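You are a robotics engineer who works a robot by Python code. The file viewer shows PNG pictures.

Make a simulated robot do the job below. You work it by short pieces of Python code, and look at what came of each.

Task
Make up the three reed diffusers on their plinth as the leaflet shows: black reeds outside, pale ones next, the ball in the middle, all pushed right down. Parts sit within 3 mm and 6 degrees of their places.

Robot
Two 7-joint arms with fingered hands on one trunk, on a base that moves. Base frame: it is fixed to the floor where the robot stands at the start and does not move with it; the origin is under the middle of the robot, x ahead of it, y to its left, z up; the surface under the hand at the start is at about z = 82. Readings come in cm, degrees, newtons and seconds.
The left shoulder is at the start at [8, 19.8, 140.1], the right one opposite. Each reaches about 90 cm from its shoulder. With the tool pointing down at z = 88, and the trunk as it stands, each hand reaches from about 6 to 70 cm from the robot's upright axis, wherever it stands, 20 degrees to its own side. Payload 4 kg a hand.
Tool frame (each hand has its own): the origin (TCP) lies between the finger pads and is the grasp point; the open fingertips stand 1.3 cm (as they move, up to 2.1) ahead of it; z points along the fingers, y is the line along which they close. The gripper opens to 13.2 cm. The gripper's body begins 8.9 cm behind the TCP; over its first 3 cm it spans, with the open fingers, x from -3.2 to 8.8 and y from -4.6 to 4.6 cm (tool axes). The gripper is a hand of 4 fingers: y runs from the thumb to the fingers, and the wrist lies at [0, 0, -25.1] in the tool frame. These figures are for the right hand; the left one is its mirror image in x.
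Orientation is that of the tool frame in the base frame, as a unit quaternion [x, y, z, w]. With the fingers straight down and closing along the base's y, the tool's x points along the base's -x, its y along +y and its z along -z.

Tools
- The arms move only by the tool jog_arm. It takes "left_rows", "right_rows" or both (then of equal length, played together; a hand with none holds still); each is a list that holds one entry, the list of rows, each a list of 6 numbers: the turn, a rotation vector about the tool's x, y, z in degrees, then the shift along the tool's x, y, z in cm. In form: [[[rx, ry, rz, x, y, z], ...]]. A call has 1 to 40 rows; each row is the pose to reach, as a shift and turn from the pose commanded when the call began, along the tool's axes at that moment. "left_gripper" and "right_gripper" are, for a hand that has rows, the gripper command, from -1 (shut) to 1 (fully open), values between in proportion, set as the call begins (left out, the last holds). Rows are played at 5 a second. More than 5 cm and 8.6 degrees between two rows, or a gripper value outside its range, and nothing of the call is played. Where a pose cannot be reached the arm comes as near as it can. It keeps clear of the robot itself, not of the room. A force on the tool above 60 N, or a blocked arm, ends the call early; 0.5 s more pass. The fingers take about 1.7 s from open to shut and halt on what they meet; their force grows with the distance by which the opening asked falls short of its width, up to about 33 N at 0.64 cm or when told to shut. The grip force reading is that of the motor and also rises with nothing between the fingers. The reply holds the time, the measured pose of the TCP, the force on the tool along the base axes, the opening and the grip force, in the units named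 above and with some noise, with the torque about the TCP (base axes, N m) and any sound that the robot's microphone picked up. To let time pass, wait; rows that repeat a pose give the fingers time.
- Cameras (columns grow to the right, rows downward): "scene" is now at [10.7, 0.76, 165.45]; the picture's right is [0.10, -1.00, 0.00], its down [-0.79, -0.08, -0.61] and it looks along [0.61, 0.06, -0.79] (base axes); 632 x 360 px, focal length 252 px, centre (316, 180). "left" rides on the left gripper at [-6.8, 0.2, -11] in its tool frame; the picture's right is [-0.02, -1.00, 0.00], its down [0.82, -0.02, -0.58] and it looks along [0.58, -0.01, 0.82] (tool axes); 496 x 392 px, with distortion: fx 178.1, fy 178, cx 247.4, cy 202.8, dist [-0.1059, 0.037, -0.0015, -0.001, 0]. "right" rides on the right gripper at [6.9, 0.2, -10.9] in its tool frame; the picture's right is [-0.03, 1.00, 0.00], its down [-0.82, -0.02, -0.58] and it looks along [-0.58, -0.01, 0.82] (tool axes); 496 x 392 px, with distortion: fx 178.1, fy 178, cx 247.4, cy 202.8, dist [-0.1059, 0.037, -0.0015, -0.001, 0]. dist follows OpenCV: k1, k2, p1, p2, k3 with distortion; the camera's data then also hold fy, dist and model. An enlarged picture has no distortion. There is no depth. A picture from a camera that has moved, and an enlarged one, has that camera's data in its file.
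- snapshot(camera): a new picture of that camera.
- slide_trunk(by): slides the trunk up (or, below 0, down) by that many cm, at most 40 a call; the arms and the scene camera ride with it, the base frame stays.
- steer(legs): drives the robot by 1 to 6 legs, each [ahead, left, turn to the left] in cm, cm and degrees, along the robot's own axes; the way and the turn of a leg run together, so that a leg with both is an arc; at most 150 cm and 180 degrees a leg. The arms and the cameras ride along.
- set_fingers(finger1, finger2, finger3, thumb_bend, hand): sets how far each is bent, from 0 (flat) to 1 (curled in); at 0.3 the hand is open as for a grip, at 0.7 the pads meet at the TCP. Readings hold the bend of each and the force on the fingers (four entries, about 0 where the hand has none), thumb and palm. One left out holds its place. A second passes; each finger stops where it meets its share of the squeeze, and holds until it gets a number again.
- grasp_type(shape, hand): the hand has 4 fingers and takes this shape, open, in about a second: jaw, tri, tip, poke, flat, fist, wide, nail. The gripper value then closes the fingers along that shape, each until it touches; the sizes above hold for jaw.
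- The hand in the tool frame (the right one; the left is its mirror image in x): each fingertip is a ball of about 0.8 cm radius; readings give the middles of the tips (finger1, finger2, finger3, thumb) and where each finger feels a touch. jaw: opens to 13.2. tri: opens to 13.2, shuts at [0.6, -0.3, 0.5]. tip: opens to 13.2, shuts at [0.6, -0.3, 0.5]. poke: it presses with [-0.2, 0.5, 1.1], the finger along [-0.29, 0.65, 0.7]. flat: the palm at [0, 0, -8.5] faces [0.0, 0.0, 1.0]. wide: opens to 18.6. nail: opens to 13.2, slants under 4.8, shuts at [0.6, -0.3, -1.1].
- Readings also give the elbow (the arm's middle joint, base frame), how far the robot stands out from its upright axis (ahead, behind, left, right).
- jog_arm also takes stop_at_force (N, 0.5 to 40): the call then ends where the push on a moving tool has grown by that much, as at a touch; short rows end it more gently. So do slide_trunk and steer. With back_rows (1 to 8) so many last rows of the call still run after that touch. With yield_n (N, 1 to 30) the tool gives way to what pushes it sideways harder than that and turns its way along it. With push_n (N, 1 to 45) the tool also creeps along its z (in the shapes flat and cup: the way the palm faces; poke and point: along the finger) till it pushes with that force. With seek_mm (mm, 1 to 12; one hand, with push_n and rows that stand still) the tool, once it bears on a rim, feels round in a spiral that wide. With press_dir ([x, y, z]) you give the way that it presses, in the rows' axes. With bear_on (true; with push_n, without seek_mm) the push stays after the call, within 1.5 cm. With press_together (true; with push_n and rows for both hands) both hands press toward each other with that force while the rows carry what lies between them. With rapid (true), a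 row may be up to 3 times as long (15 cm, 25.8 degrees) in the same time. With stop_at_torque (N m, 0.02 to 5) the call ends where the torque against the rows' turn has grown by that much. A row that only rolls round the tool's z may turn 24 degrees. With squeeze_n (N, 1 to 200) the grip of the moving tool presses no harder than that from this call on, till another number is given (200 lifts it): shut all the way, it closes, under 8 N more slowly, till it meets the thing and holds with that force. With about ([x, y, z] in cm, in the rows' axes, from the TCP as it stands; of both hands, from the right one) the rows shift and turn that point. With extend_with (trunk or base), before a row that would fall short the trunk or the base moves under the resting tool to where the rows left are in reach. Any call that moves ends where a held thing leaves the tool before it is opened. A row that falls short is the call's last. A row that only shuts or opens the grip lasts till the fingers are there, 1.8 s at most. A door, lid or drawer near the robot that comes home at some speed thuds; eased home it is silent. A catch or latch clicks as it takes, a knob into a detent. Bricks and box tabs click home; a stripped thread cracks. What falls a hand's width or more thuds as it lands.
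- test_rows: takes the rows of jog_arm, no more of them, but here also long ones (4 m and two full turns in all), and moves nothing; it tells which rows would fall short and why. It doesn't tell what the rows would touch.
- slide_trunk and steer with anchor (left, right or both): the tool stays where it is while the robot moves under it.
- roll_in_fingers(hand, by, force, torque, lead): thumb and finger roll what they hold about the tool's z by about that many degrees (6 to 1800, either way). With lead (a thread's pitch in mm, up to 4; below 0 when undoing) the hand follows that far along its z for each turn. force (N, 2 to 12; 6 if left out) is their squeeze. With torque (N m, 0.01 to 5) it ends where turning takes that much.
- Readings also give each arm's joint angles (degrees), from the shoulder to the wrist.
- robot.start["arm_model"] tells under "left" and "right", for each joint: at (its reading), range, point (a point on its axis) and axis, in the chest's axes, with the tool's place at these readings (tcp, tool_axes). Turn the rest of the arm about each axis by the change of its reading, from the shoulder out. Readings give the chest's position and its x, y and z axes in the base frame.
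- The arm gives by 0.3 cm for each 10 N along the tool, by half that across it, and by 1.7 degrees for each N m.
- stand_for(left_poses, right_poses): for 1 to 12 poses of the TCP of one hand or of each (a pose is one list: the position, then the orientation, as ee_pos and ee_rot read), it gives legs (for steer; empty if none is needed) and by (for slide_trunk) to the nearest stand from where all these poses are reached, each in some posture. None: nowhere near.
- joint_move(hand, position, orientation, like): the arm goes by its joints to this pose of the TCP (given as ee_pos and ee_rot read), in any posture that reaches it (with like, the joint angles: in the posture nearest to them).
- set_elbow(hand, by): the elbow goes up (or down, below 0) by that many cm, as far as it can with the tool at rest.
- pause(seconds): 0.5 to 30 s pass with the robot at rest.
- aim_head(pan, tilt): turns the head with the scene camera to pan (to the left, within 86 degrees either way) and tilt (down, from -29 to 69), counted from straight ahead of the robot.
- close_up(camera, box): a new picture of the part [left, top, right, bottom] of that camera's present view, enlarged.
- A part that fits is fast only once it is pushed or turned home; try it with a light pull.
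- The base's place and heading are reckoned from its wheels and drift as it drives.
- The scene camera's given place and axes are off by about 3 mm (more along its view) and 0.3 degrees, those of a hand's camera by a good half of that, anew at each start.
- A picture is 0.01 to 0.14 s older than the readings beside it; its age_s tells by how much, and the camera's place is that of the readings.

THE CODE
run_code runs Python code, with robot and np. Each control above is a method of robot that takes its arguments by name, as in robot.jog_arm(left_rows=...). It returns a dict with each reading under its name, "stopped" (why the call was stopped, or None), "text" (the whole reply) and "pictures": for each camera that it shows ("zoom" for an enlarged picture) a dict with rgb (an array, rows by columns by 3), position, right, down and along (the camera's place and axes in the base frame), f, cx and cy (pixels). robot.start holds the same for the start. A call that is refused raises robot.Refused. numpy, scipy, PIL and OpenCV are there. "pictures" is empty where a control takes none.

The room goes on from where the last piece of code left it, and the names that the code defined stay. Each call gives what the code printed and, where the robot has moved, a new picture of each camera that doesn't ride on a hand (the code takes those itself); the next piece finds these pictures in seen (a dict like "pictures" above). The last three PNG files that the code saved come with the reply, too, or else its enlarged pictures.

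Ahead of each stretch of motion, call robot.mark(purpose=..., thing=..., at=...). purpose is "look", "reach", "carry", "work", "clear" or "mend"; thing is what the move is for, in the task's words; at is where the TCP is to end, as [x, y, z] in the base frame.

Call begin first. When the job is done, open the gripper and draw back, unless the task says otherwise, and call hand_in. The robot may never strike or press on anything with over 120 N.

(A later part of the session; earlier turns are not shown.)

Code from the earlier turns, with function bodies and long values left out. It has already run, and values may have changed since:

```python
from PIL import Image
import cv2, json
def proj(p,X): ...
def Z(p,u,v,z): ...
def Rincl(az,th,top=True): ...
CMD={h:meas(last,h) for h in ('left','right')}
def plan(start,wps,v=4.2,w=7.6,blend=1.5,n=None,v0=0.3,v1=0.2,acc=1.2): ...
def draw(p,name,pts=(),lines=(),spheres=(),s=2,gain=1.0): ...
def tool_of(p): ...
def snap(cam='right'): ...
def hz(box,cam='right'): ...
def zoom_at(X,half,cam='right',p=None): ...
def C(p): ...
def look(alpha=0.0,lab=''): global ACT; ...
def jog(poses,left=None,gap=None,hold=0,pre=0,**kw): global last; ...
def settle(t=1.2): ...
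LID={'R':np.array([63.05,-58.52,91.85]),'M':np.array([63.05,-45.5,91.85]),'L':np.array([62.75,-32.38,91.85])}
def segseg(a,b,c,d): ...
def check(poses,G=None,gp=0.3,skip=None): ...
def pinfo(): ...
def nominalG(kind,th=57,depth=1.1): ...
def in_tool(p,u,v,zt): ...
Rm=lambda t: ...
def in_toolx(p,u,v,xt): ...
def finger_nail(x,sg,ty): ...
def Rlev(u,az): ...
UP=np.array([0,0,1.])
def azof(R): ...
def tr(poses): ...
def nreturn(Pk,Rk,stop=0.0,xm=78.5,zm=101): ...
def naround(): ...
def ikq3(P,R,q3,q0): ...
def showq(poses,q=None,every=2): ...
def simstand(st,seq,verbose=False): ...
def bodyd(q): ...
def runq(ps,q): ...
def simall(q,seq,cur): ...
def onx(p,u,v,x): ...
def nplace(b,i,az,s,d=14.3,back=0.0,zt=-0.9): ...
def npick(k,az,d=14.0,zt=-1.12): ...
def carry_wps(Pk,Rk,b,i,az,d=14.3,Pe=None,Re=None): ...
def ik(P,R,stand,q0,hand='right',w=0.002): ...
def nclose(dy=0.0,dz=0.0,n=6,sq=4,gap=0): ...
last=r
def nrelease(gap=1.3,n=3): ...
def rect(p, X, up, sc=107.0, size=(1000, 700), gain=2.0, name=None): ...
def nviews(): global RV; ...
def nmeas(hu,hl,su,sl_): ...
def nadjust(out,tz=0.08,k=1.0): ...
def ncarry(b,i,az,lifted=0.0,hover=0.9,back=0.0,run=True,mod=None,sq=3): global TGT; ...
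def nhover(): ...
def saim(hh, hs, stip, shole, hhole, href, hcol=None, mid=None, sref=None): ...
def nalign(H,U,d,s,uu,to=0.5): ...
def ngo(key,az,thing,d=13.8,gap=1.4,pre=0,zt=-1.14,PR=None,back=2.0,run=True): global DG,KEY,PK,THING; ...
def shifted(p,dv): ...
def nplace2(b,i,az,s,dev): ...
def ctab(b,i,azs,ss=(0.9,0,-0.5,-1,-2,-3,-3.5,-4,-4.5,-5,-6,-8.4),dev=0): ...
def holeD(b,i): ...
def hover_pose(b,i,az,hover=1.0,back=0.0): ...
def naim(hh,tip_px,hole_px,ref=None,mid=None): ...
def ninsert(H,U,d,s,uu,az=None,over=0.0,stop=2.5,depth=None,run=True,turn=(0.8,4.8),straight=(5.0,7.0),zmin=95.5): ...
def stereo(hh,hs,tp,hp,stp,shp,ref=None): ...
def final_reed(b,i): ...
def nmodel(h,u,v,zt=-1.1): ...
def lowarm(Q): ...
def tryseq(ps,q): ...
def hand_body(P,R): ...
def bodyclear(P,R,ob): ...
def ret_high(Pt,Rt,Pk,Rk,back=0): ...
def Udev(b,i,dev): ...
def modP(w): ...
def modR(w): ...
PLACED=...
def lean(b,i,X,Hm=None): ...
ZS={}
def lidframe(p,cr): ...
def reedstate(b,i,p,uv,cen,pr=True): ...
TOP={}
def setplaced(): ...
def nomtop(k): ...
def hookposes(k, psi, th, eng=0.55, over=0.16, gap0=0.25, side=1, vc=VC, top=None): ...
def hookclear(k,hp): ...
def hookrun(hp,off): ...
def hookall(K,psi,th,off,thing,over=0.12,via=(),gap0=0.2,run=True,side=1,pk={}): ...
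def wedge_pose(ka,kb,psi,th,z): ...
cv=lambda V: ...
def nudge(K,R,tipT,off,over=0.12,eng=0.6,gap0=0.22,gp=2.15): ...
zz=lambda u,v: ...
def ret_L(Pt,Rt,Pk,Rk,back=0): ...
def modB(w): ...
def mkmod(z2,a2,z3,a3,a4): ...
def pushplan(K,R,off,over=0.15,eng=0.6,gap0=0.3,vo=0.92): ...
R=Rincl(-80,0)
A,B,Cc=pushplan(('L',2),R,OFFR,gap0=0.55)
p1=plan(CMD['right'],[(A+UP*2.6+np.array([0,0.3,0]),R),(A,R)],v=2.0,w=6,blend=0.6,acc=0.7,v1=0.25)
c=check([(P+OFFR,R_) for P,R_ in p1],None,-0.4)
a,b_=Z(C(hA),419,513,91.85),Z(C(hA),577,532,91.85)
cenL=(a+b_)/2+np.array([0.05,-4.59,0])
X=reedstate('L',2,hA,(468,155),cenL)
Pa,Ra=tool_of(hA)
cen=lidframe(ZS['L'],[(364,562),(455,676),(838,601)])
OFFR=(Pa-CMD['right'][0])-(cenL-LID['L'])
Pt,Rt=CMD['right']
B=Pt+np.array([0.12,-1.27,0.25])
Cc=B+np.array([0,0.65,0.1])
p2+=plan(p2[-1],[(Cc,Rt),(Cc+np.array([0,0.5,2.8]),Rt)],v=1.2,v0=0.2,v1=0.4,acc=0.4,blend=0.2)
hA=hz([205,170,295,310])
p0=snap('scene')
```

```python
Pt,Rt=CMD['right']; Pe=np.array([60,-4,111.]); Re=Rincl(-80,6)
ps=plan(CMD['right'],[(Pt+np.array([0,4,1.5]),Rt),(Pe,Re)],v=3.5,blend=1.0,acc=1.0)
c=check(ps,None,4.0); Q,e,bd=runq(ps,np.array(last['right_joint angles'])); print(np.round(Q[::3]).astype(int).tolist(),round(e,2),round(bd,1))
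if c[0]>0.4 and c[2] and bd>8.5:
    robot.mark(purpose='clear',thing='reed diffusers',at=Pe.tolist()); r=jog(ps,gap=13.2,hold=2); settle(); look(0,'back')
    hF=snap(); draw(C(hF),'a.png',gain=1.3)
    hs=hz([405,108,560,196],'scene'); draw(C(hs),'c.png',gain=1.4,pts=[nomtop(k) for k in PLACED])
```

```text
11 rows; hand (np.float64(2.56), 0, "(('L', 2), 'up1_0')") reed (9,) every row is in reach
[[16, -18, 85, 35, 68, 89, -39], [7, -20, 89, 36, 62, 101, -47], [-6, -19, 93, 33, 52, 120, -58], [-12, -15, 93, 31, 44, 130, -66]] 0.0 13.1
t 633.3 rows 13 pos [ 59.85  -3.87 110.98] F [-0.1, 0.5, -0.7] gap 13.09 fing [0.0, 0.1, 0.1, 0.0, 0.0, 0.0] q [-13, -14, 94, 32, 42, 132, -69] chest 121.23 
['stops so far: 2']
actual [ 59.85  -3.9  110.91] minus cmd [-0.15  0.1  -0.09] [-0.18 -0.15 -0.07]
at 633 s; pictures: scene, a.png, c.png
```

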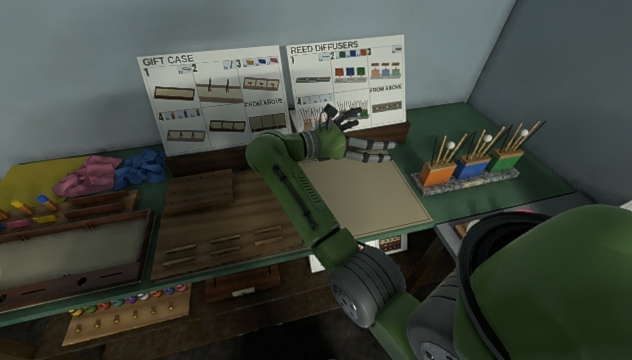

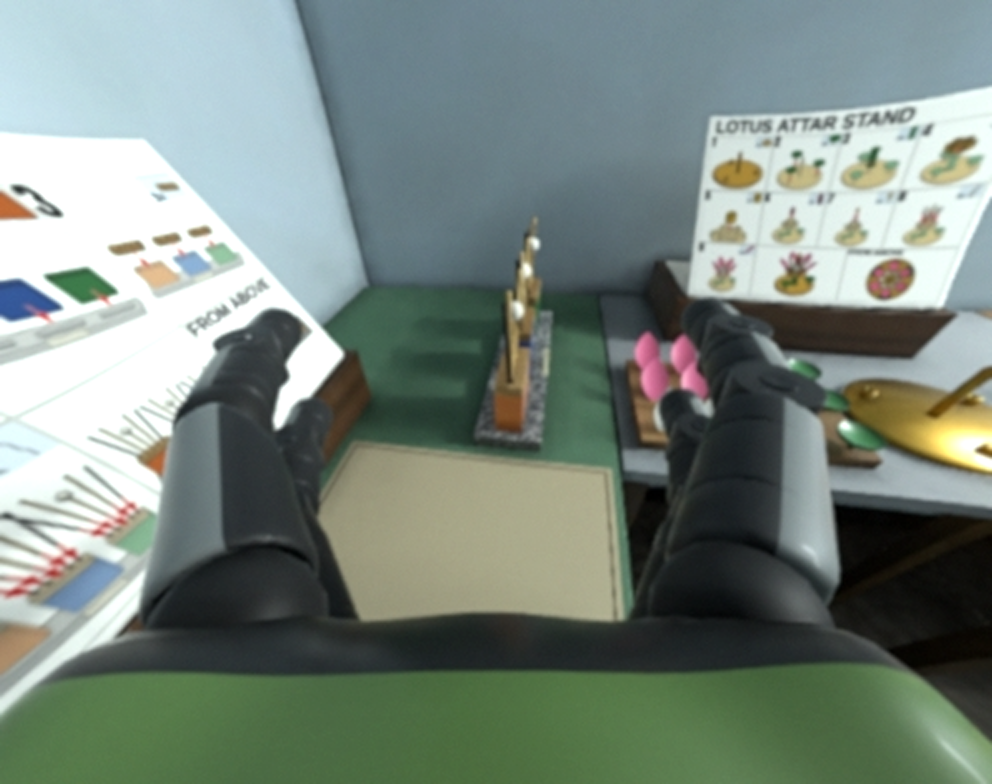

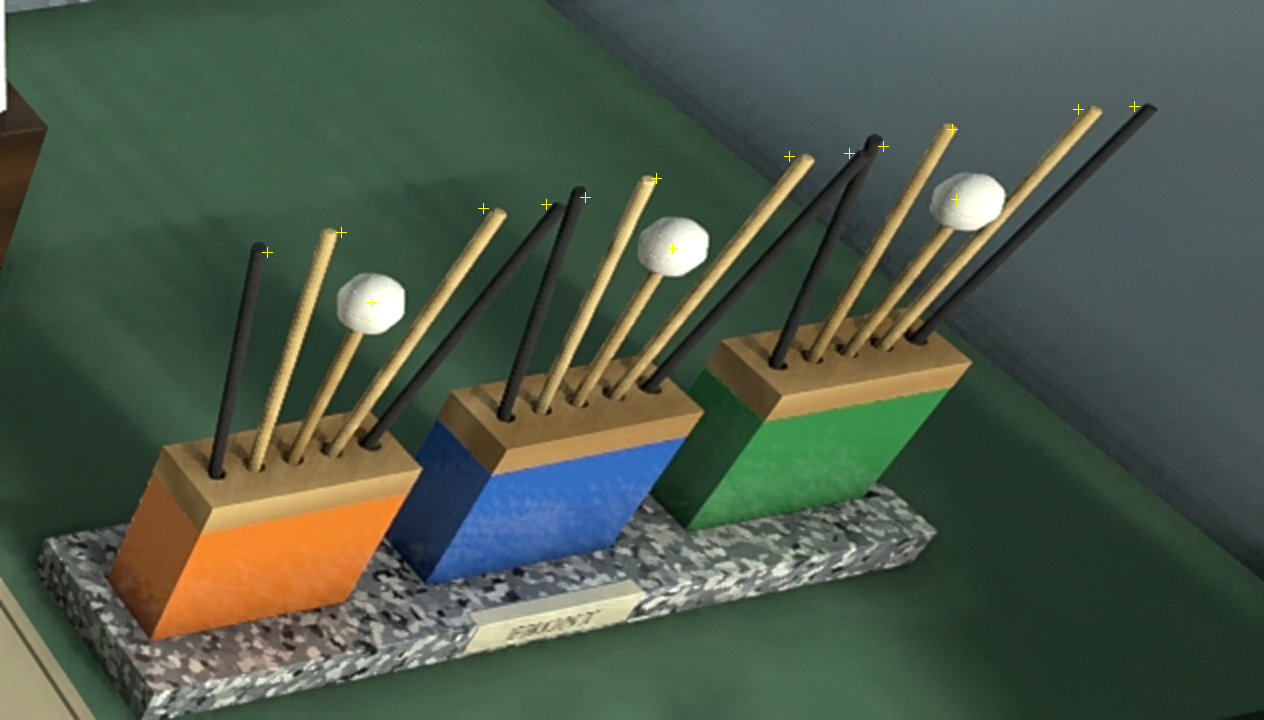

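```python
p0=snap('scene'); ZS['L']=zoom_at(LID['L']+np.array([0,0,6]),42,'scene',p=p0); draw(C(ZS['L']),'a.png',gain=1.5)
hl=hz([283,32,413,145],'scene'); draw(C(hl),'b.png',gain=1.15)
hP=hz([300,150,460,276]); draw(C(hP),'c.png',gain=1.3)
```

```text
at 633 s; pictures: a.png, b.png, c.png
```

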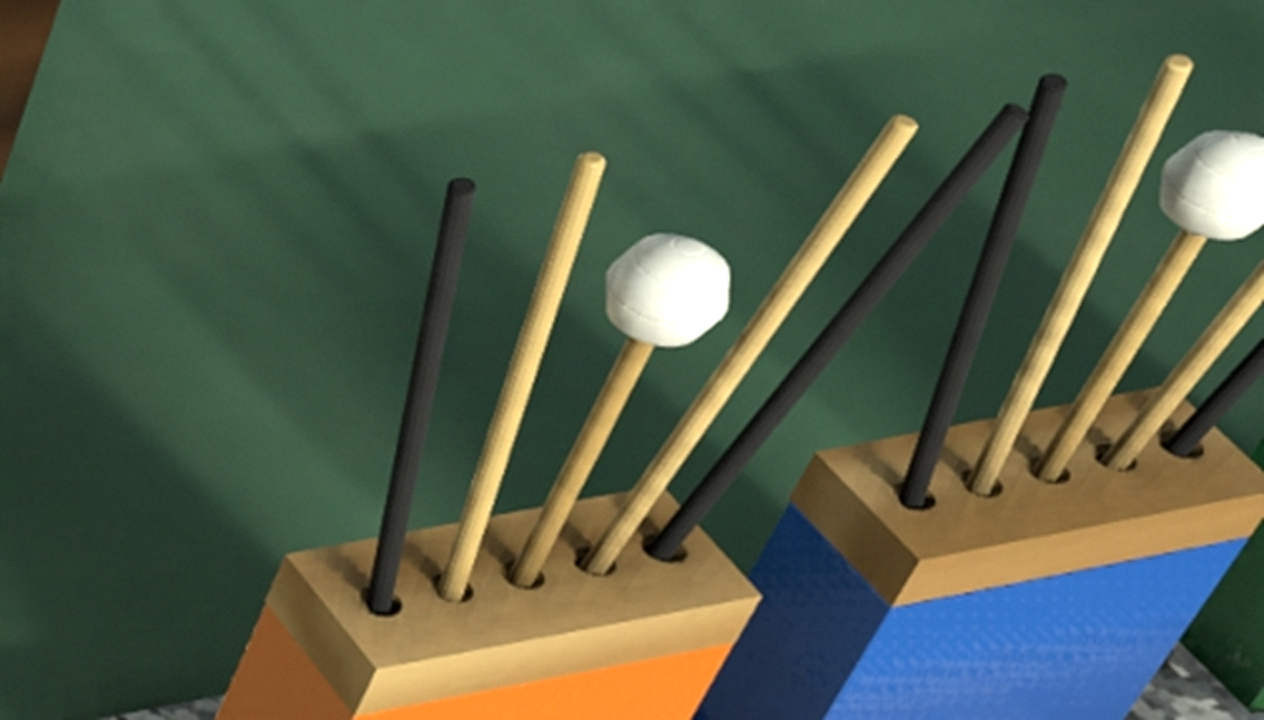

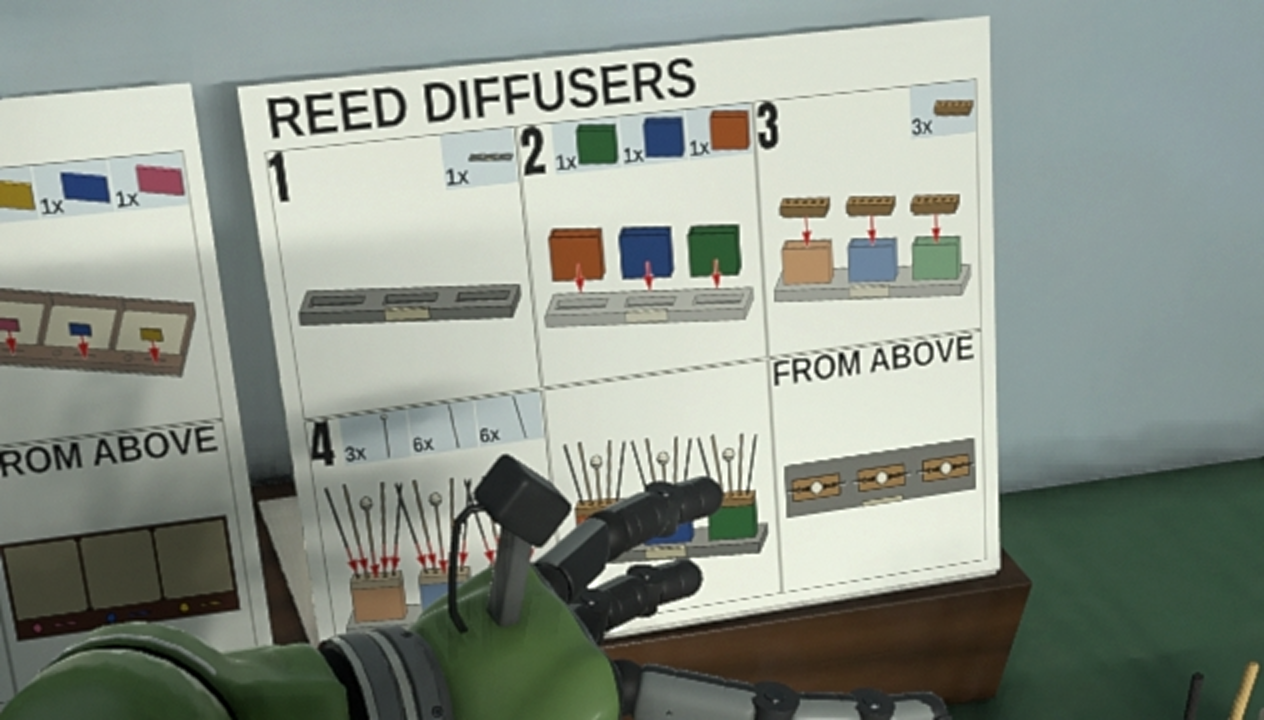

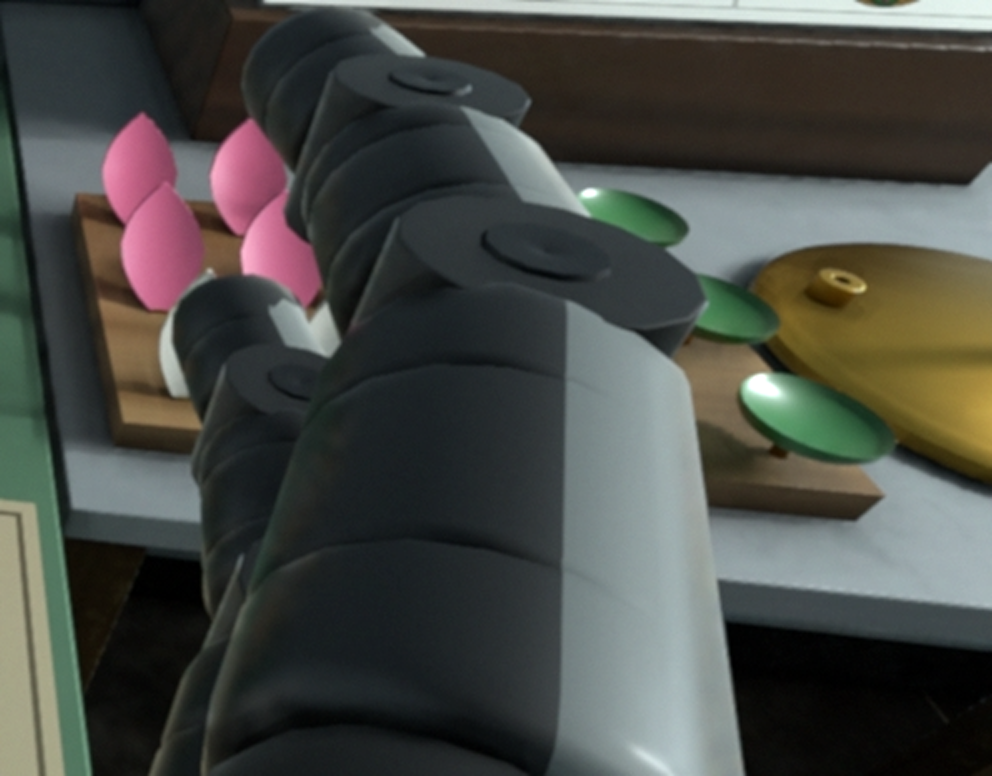

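```python
cen=lidframe(ZS['L'],[(287,556),(377,669),(762,596)])
for i,uv in {2:(461,185),1:(591,160),0:(668,290),-1:(904,122),-2:(1016,110)}.items(): TOP[('L',i)]=reedstate('L',i,ZS['L'],uv,cen)
ps0=robot.start['pictures']['scene']; im=np.asarray(ps0['rgb'])
Image.fromarray(cv2.resize(np.clip(im*1.3,0,255).astype(np.uint8),None,fx=2,fy=2,interpolation=cv2.INTER_CUBIC)).save('a.png')
pl=snap('left'); Image.fromarray(cv2.resize(np.asarray(pl['rgb']),None,fx=2,fy=2)).save('b.png')
hs=hz([425,190,585,281],'scene'); draw(C(hs),'c.png',gain=1.5)
```

```text
lid [ 62.51 -32.49  91.85] size 3.54 9.2 az 90.4
L 2 top [ 62.81 -26.66 103.08] angle off 1.7 foot off [-0.21  0.02] |0.21|
L 1 top [ 62.64 -29.22 103.35] angle off 1.7 foot off [-0.08 -0.14] |0.16|
L 0 top [ 62.49 -32.43  99.7 ] angle off 0.0 foot off [-0.03  0.05] |0.06|
L -1 top [ 62.32 -35.84 103.33] angle off 2.3 foot off [0.13 0.2 ] |0.24|
L -2 top [ 62.6  -38.76 102.92] angle off 2.6 foot off [-0.    0.28] |0.28|
at 633 s; pictures: a.png, b.png, c.png
```

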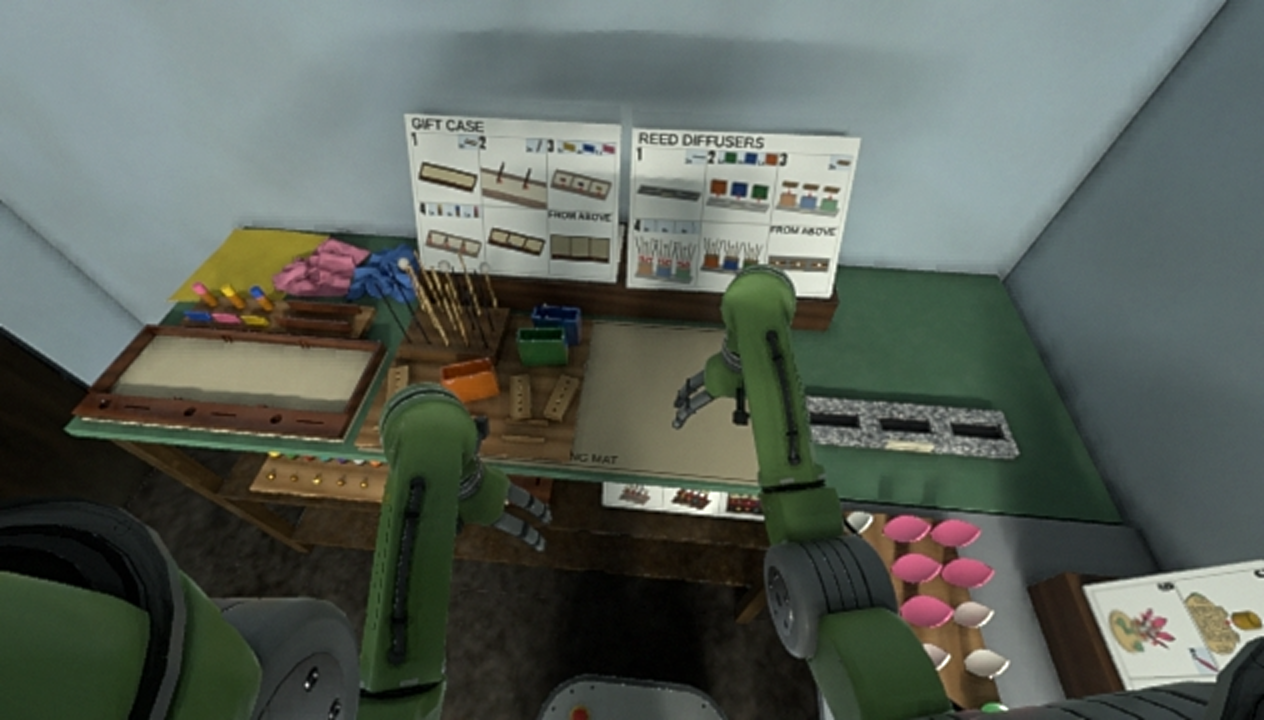

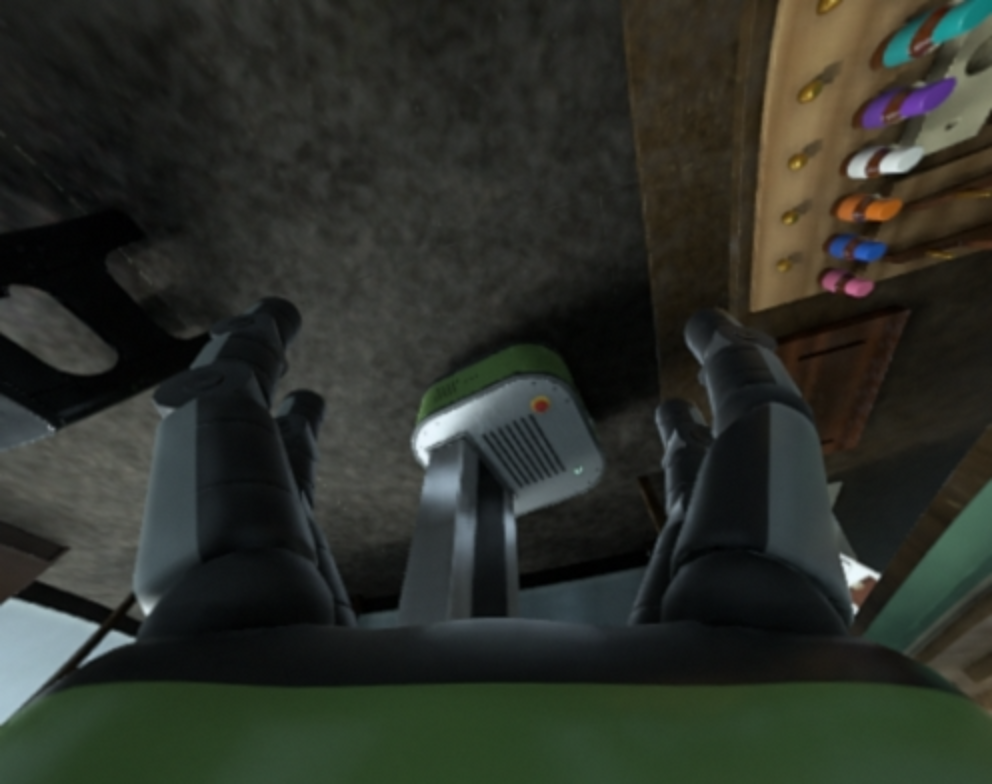

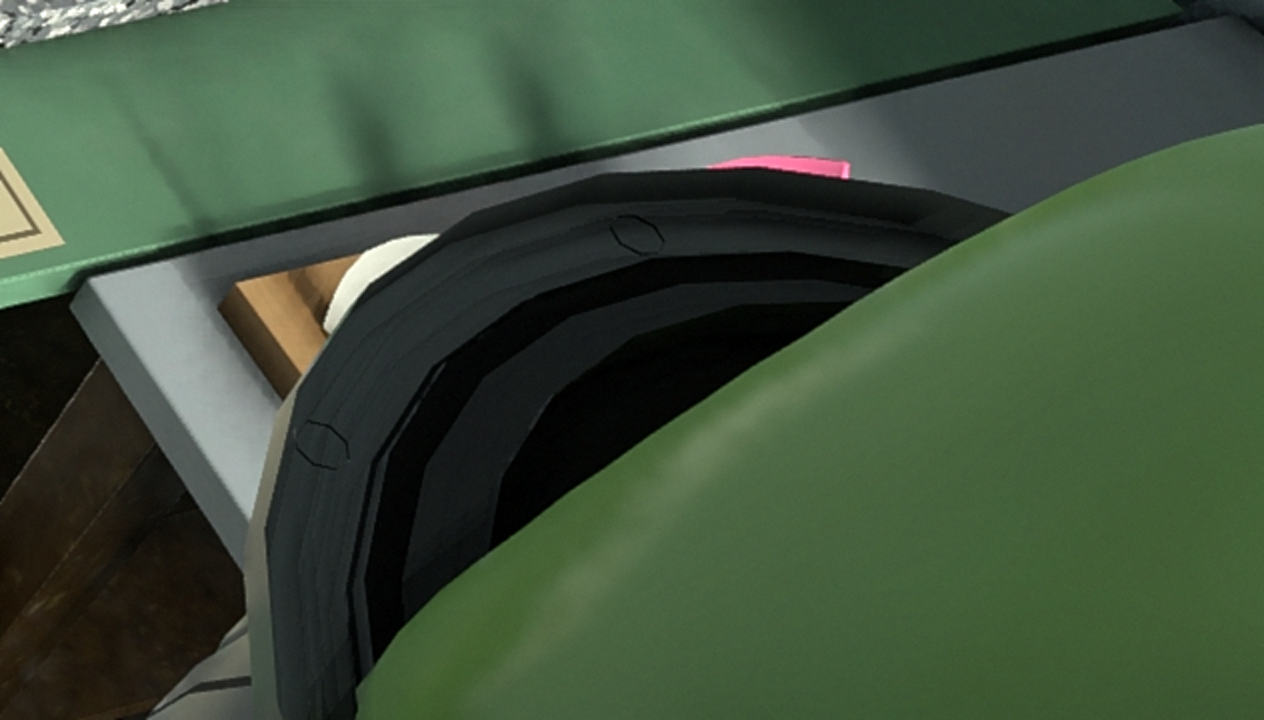

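```python
Pe=np.array([58,-1,113.]); Re=Rincl(-86,30)
ps=plan(CMD['right'],[(Pe,Re)],v=3,w=7,acc=1.0)
c=check(ps,None,4.0); Q,e,bd=runq(ps,np.array(last['right_joint angles'])); print(np.round(Q[::2]).astype(int).tolist(),round(e,2),round(bd,1))
if c[2] and bd>8.5 and e<0.05:
    robot.mark(purpose='look',thing='petal rack',at=Pe.tolist()); r=jog(ps); settle(); look(0,'back')
    hF=snap(); draw(C(hF),'a.png',gain=1.3)
```

```text
7 rows; hand (9,) reed (9,) right hand would fall short: row 6, 7 (row 6: joint 3, 6 at its end (1 is at the shoulder); short by 0.7 cm and 3.0 degrees; the last pose is in reach with the trunk moved by 10.0 cm; with extend_with the robot looks for a place from which the rows are in reach)
[[-13, -13, 93, 31, 43, 133, -69], [-13, -8, 93, 32, 40, 146, -81], [-13, -3, 93, 32, 32, 162, -97], [-13, -3, 93, 35, 34, 162, -98]] 1.48 15.6
at 633 s; pictures: scene
```

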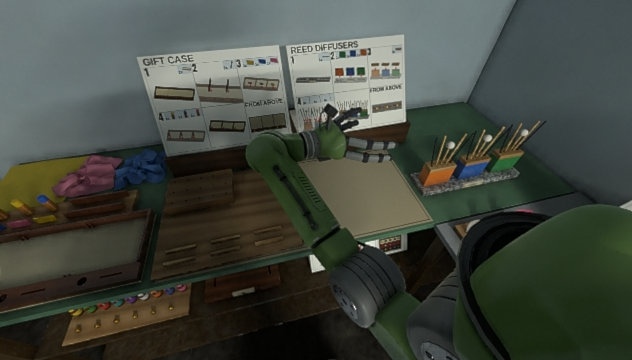

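```python
pts=np.array([[x,y,85.] for x in (43,38,33,28) for y in (-30,-44)])
Pa,Ra=tool_of(hF); q=np.array(last['right_joint angles'])
for Pe,az,th in (((60,-4,109),-80,22),((60,-4,107),-80,26),((60,-5,106),-80,30),((59,-4,108),-84,22),((58,-2,106),-84,24)):
    Pe=np.array(Pe,float); Re=Rincl(az,th); X=Pa+((pts-Pe)@Re)@Ra.T; uv=2*proj(C(hF),X)
    ps=plan(CMD['right'],[(Pe,Re)],v=3,w=7,acc=1.0); Q,e,bd=runq(ps,q)
    print(Pe,az,th,np.round(Q[-1]).astype(int),round(e,2),round(bd,1),np.round(uv).astype(int).tolist())
```

```text
[ 60.  -4. 109.] -80 22 [-11 -11  93  35  51 140 -76] 0.0 15.5 [[661, 348], [652, 280], [700, 353], [685, 283], [738, 357], [718, 287], [777, 362], [751, 291]]
[ 60.  -4. 107.] -80 26 [-10 -12  93  36  55 141 -76] 0.0 15.5 [[669, 319], [659, 247], [709, 324], [694, 251], [749, 329], [729, 255], [789, 335], [763, 260]]
[ 60.  -5. 106.] -80 30 [ -7 -13  93  38  59 141 -77] 0.0 15.3 [[675, 301], [666, 223], [716, 307], [703, 228], [758, 313], [739, 233], [800, 318], [776, 237]]
[ 59.  -4. 108.] -84 22 [-11 -10  93  32  46 146 -78] 0.0 15.5 [[641, 334], [628, 267], [680, 337], [661, 269], [717, 339], [693, 272], [755, 342], [725, 274]]
[ 58.  -2. 106.] -84 24 [-13 -12  93  32  44 152 -79] 0.0 15.5 [[637, 302], [624, 236], [676, 304], [658, 239], [715, 307], [691, 241], [753, 310], [724, 243]]
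at 633 s; pictures: none, as the robot has not moved
```

```python
Pe=np.array([59.5,-4.5,105.5]); Re=Rincl(-81,34)
ps=plan(CMD['right'],[(Pe,Re)],v=3,w=7,acc=1.0)
c=check(ps,None,4.0); Q,e,bd=runq(ps,np.array(last['right_joint angles'])); print(np.round(Q[-1]).astype(int).tolist(),round(e,2),round(bd,1))
if c[2] and bd>8.5 and e<0.05:
    robot.mark(purpose='look',thing='petal rack',at=Pe.tolist()); r=jog(ps); settle(); look(0,'back')
    hP=hz([300,70,460,196]); draw(C(hP),'a.png',gain=1.3)
    hs=hz([405,108,560,196],'scene'); draw(C(hs),'c.png',gain=1.4)
    hD=hz([205,15,325,165]); draw(C(hD),'b.png',gain=1.4)
```

```text
8 rows; hand (9,) reed (9,) every row is in reach
[-7, -12, 93, 38, 58, 147, -81] 0.0 15.4
t 635.6 rows 8 pos [ 59.32  -4.38 105.36] F [-0.4, -0.7, 0.7] gap 13.09 fing [0.0, 0.0, 0.0, 0.1, 0.1, 0.0] q [-7, -12, 96, 36, 57, 148, -83] chest 121.23 
['stops so far: 2']
actual [ 59.29  -4.36 105.39] minus cmd [-0.21  0.14 -0.11] [-0.18 -0.29  0.07]
at 636 s; pictures: scene, a.png, c.png, b.png
```

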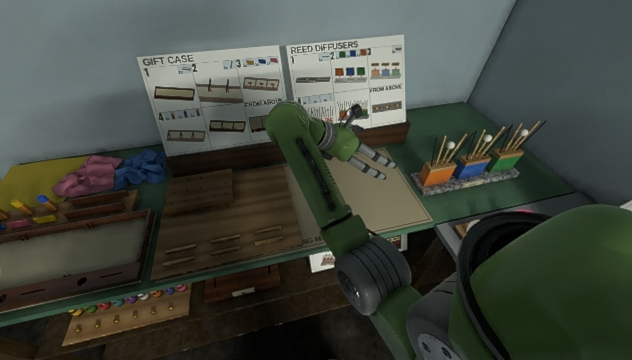

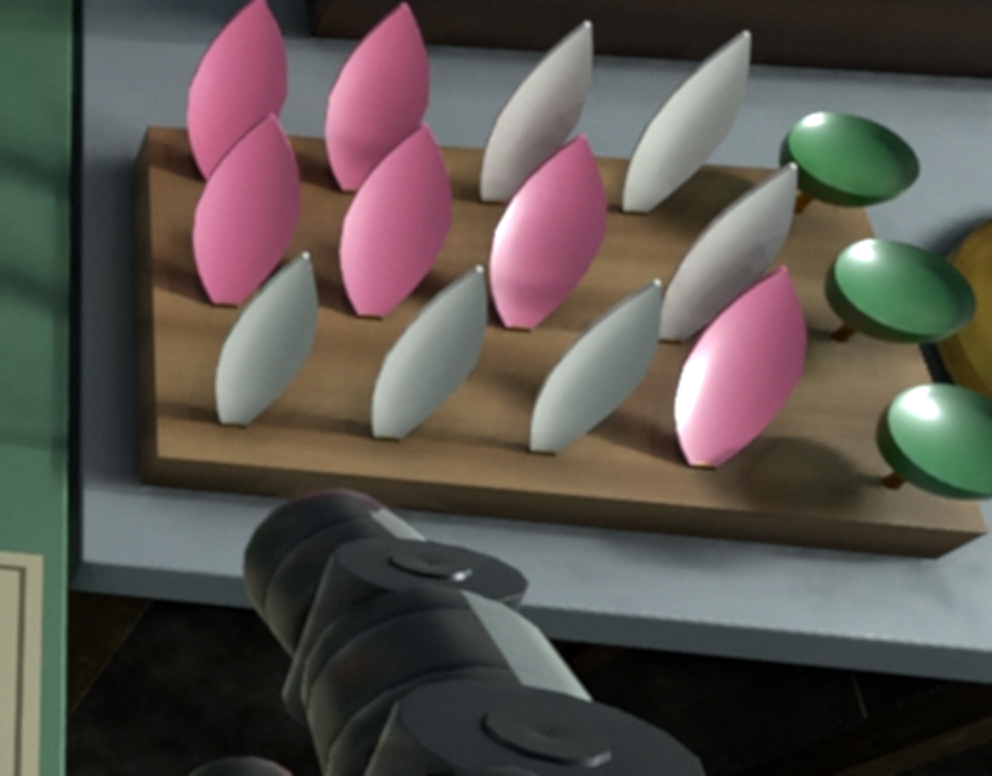

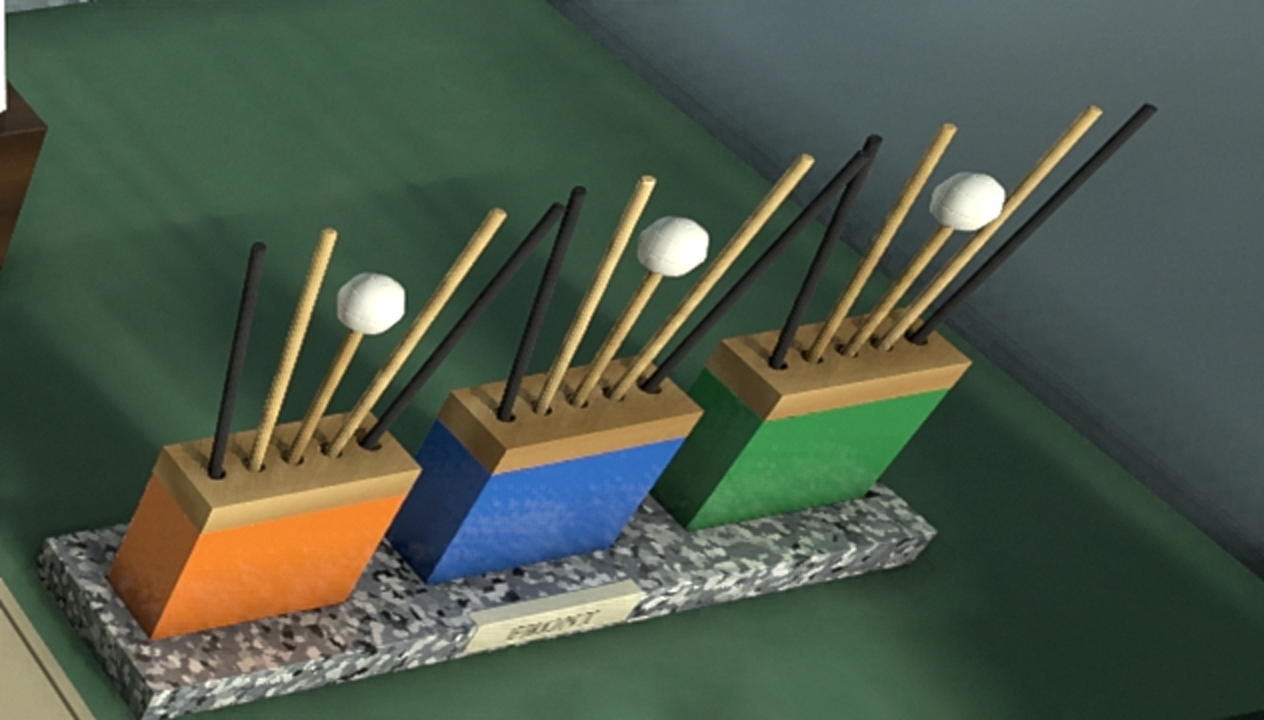

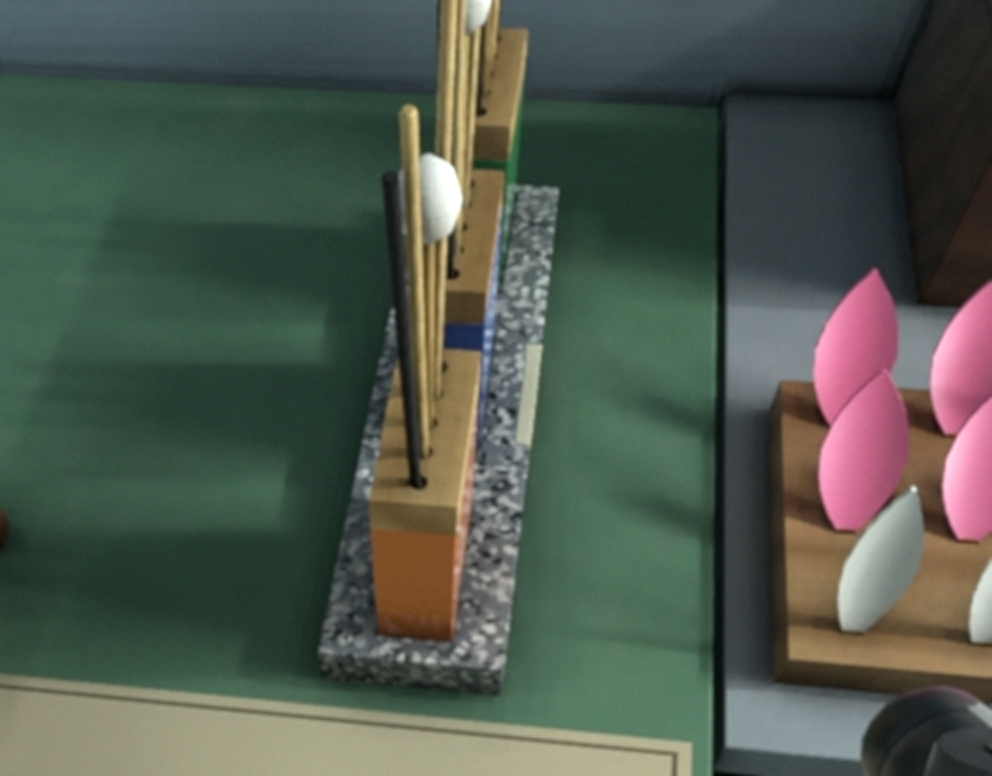

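Request:
hand_in()

```text
Handed in.
```

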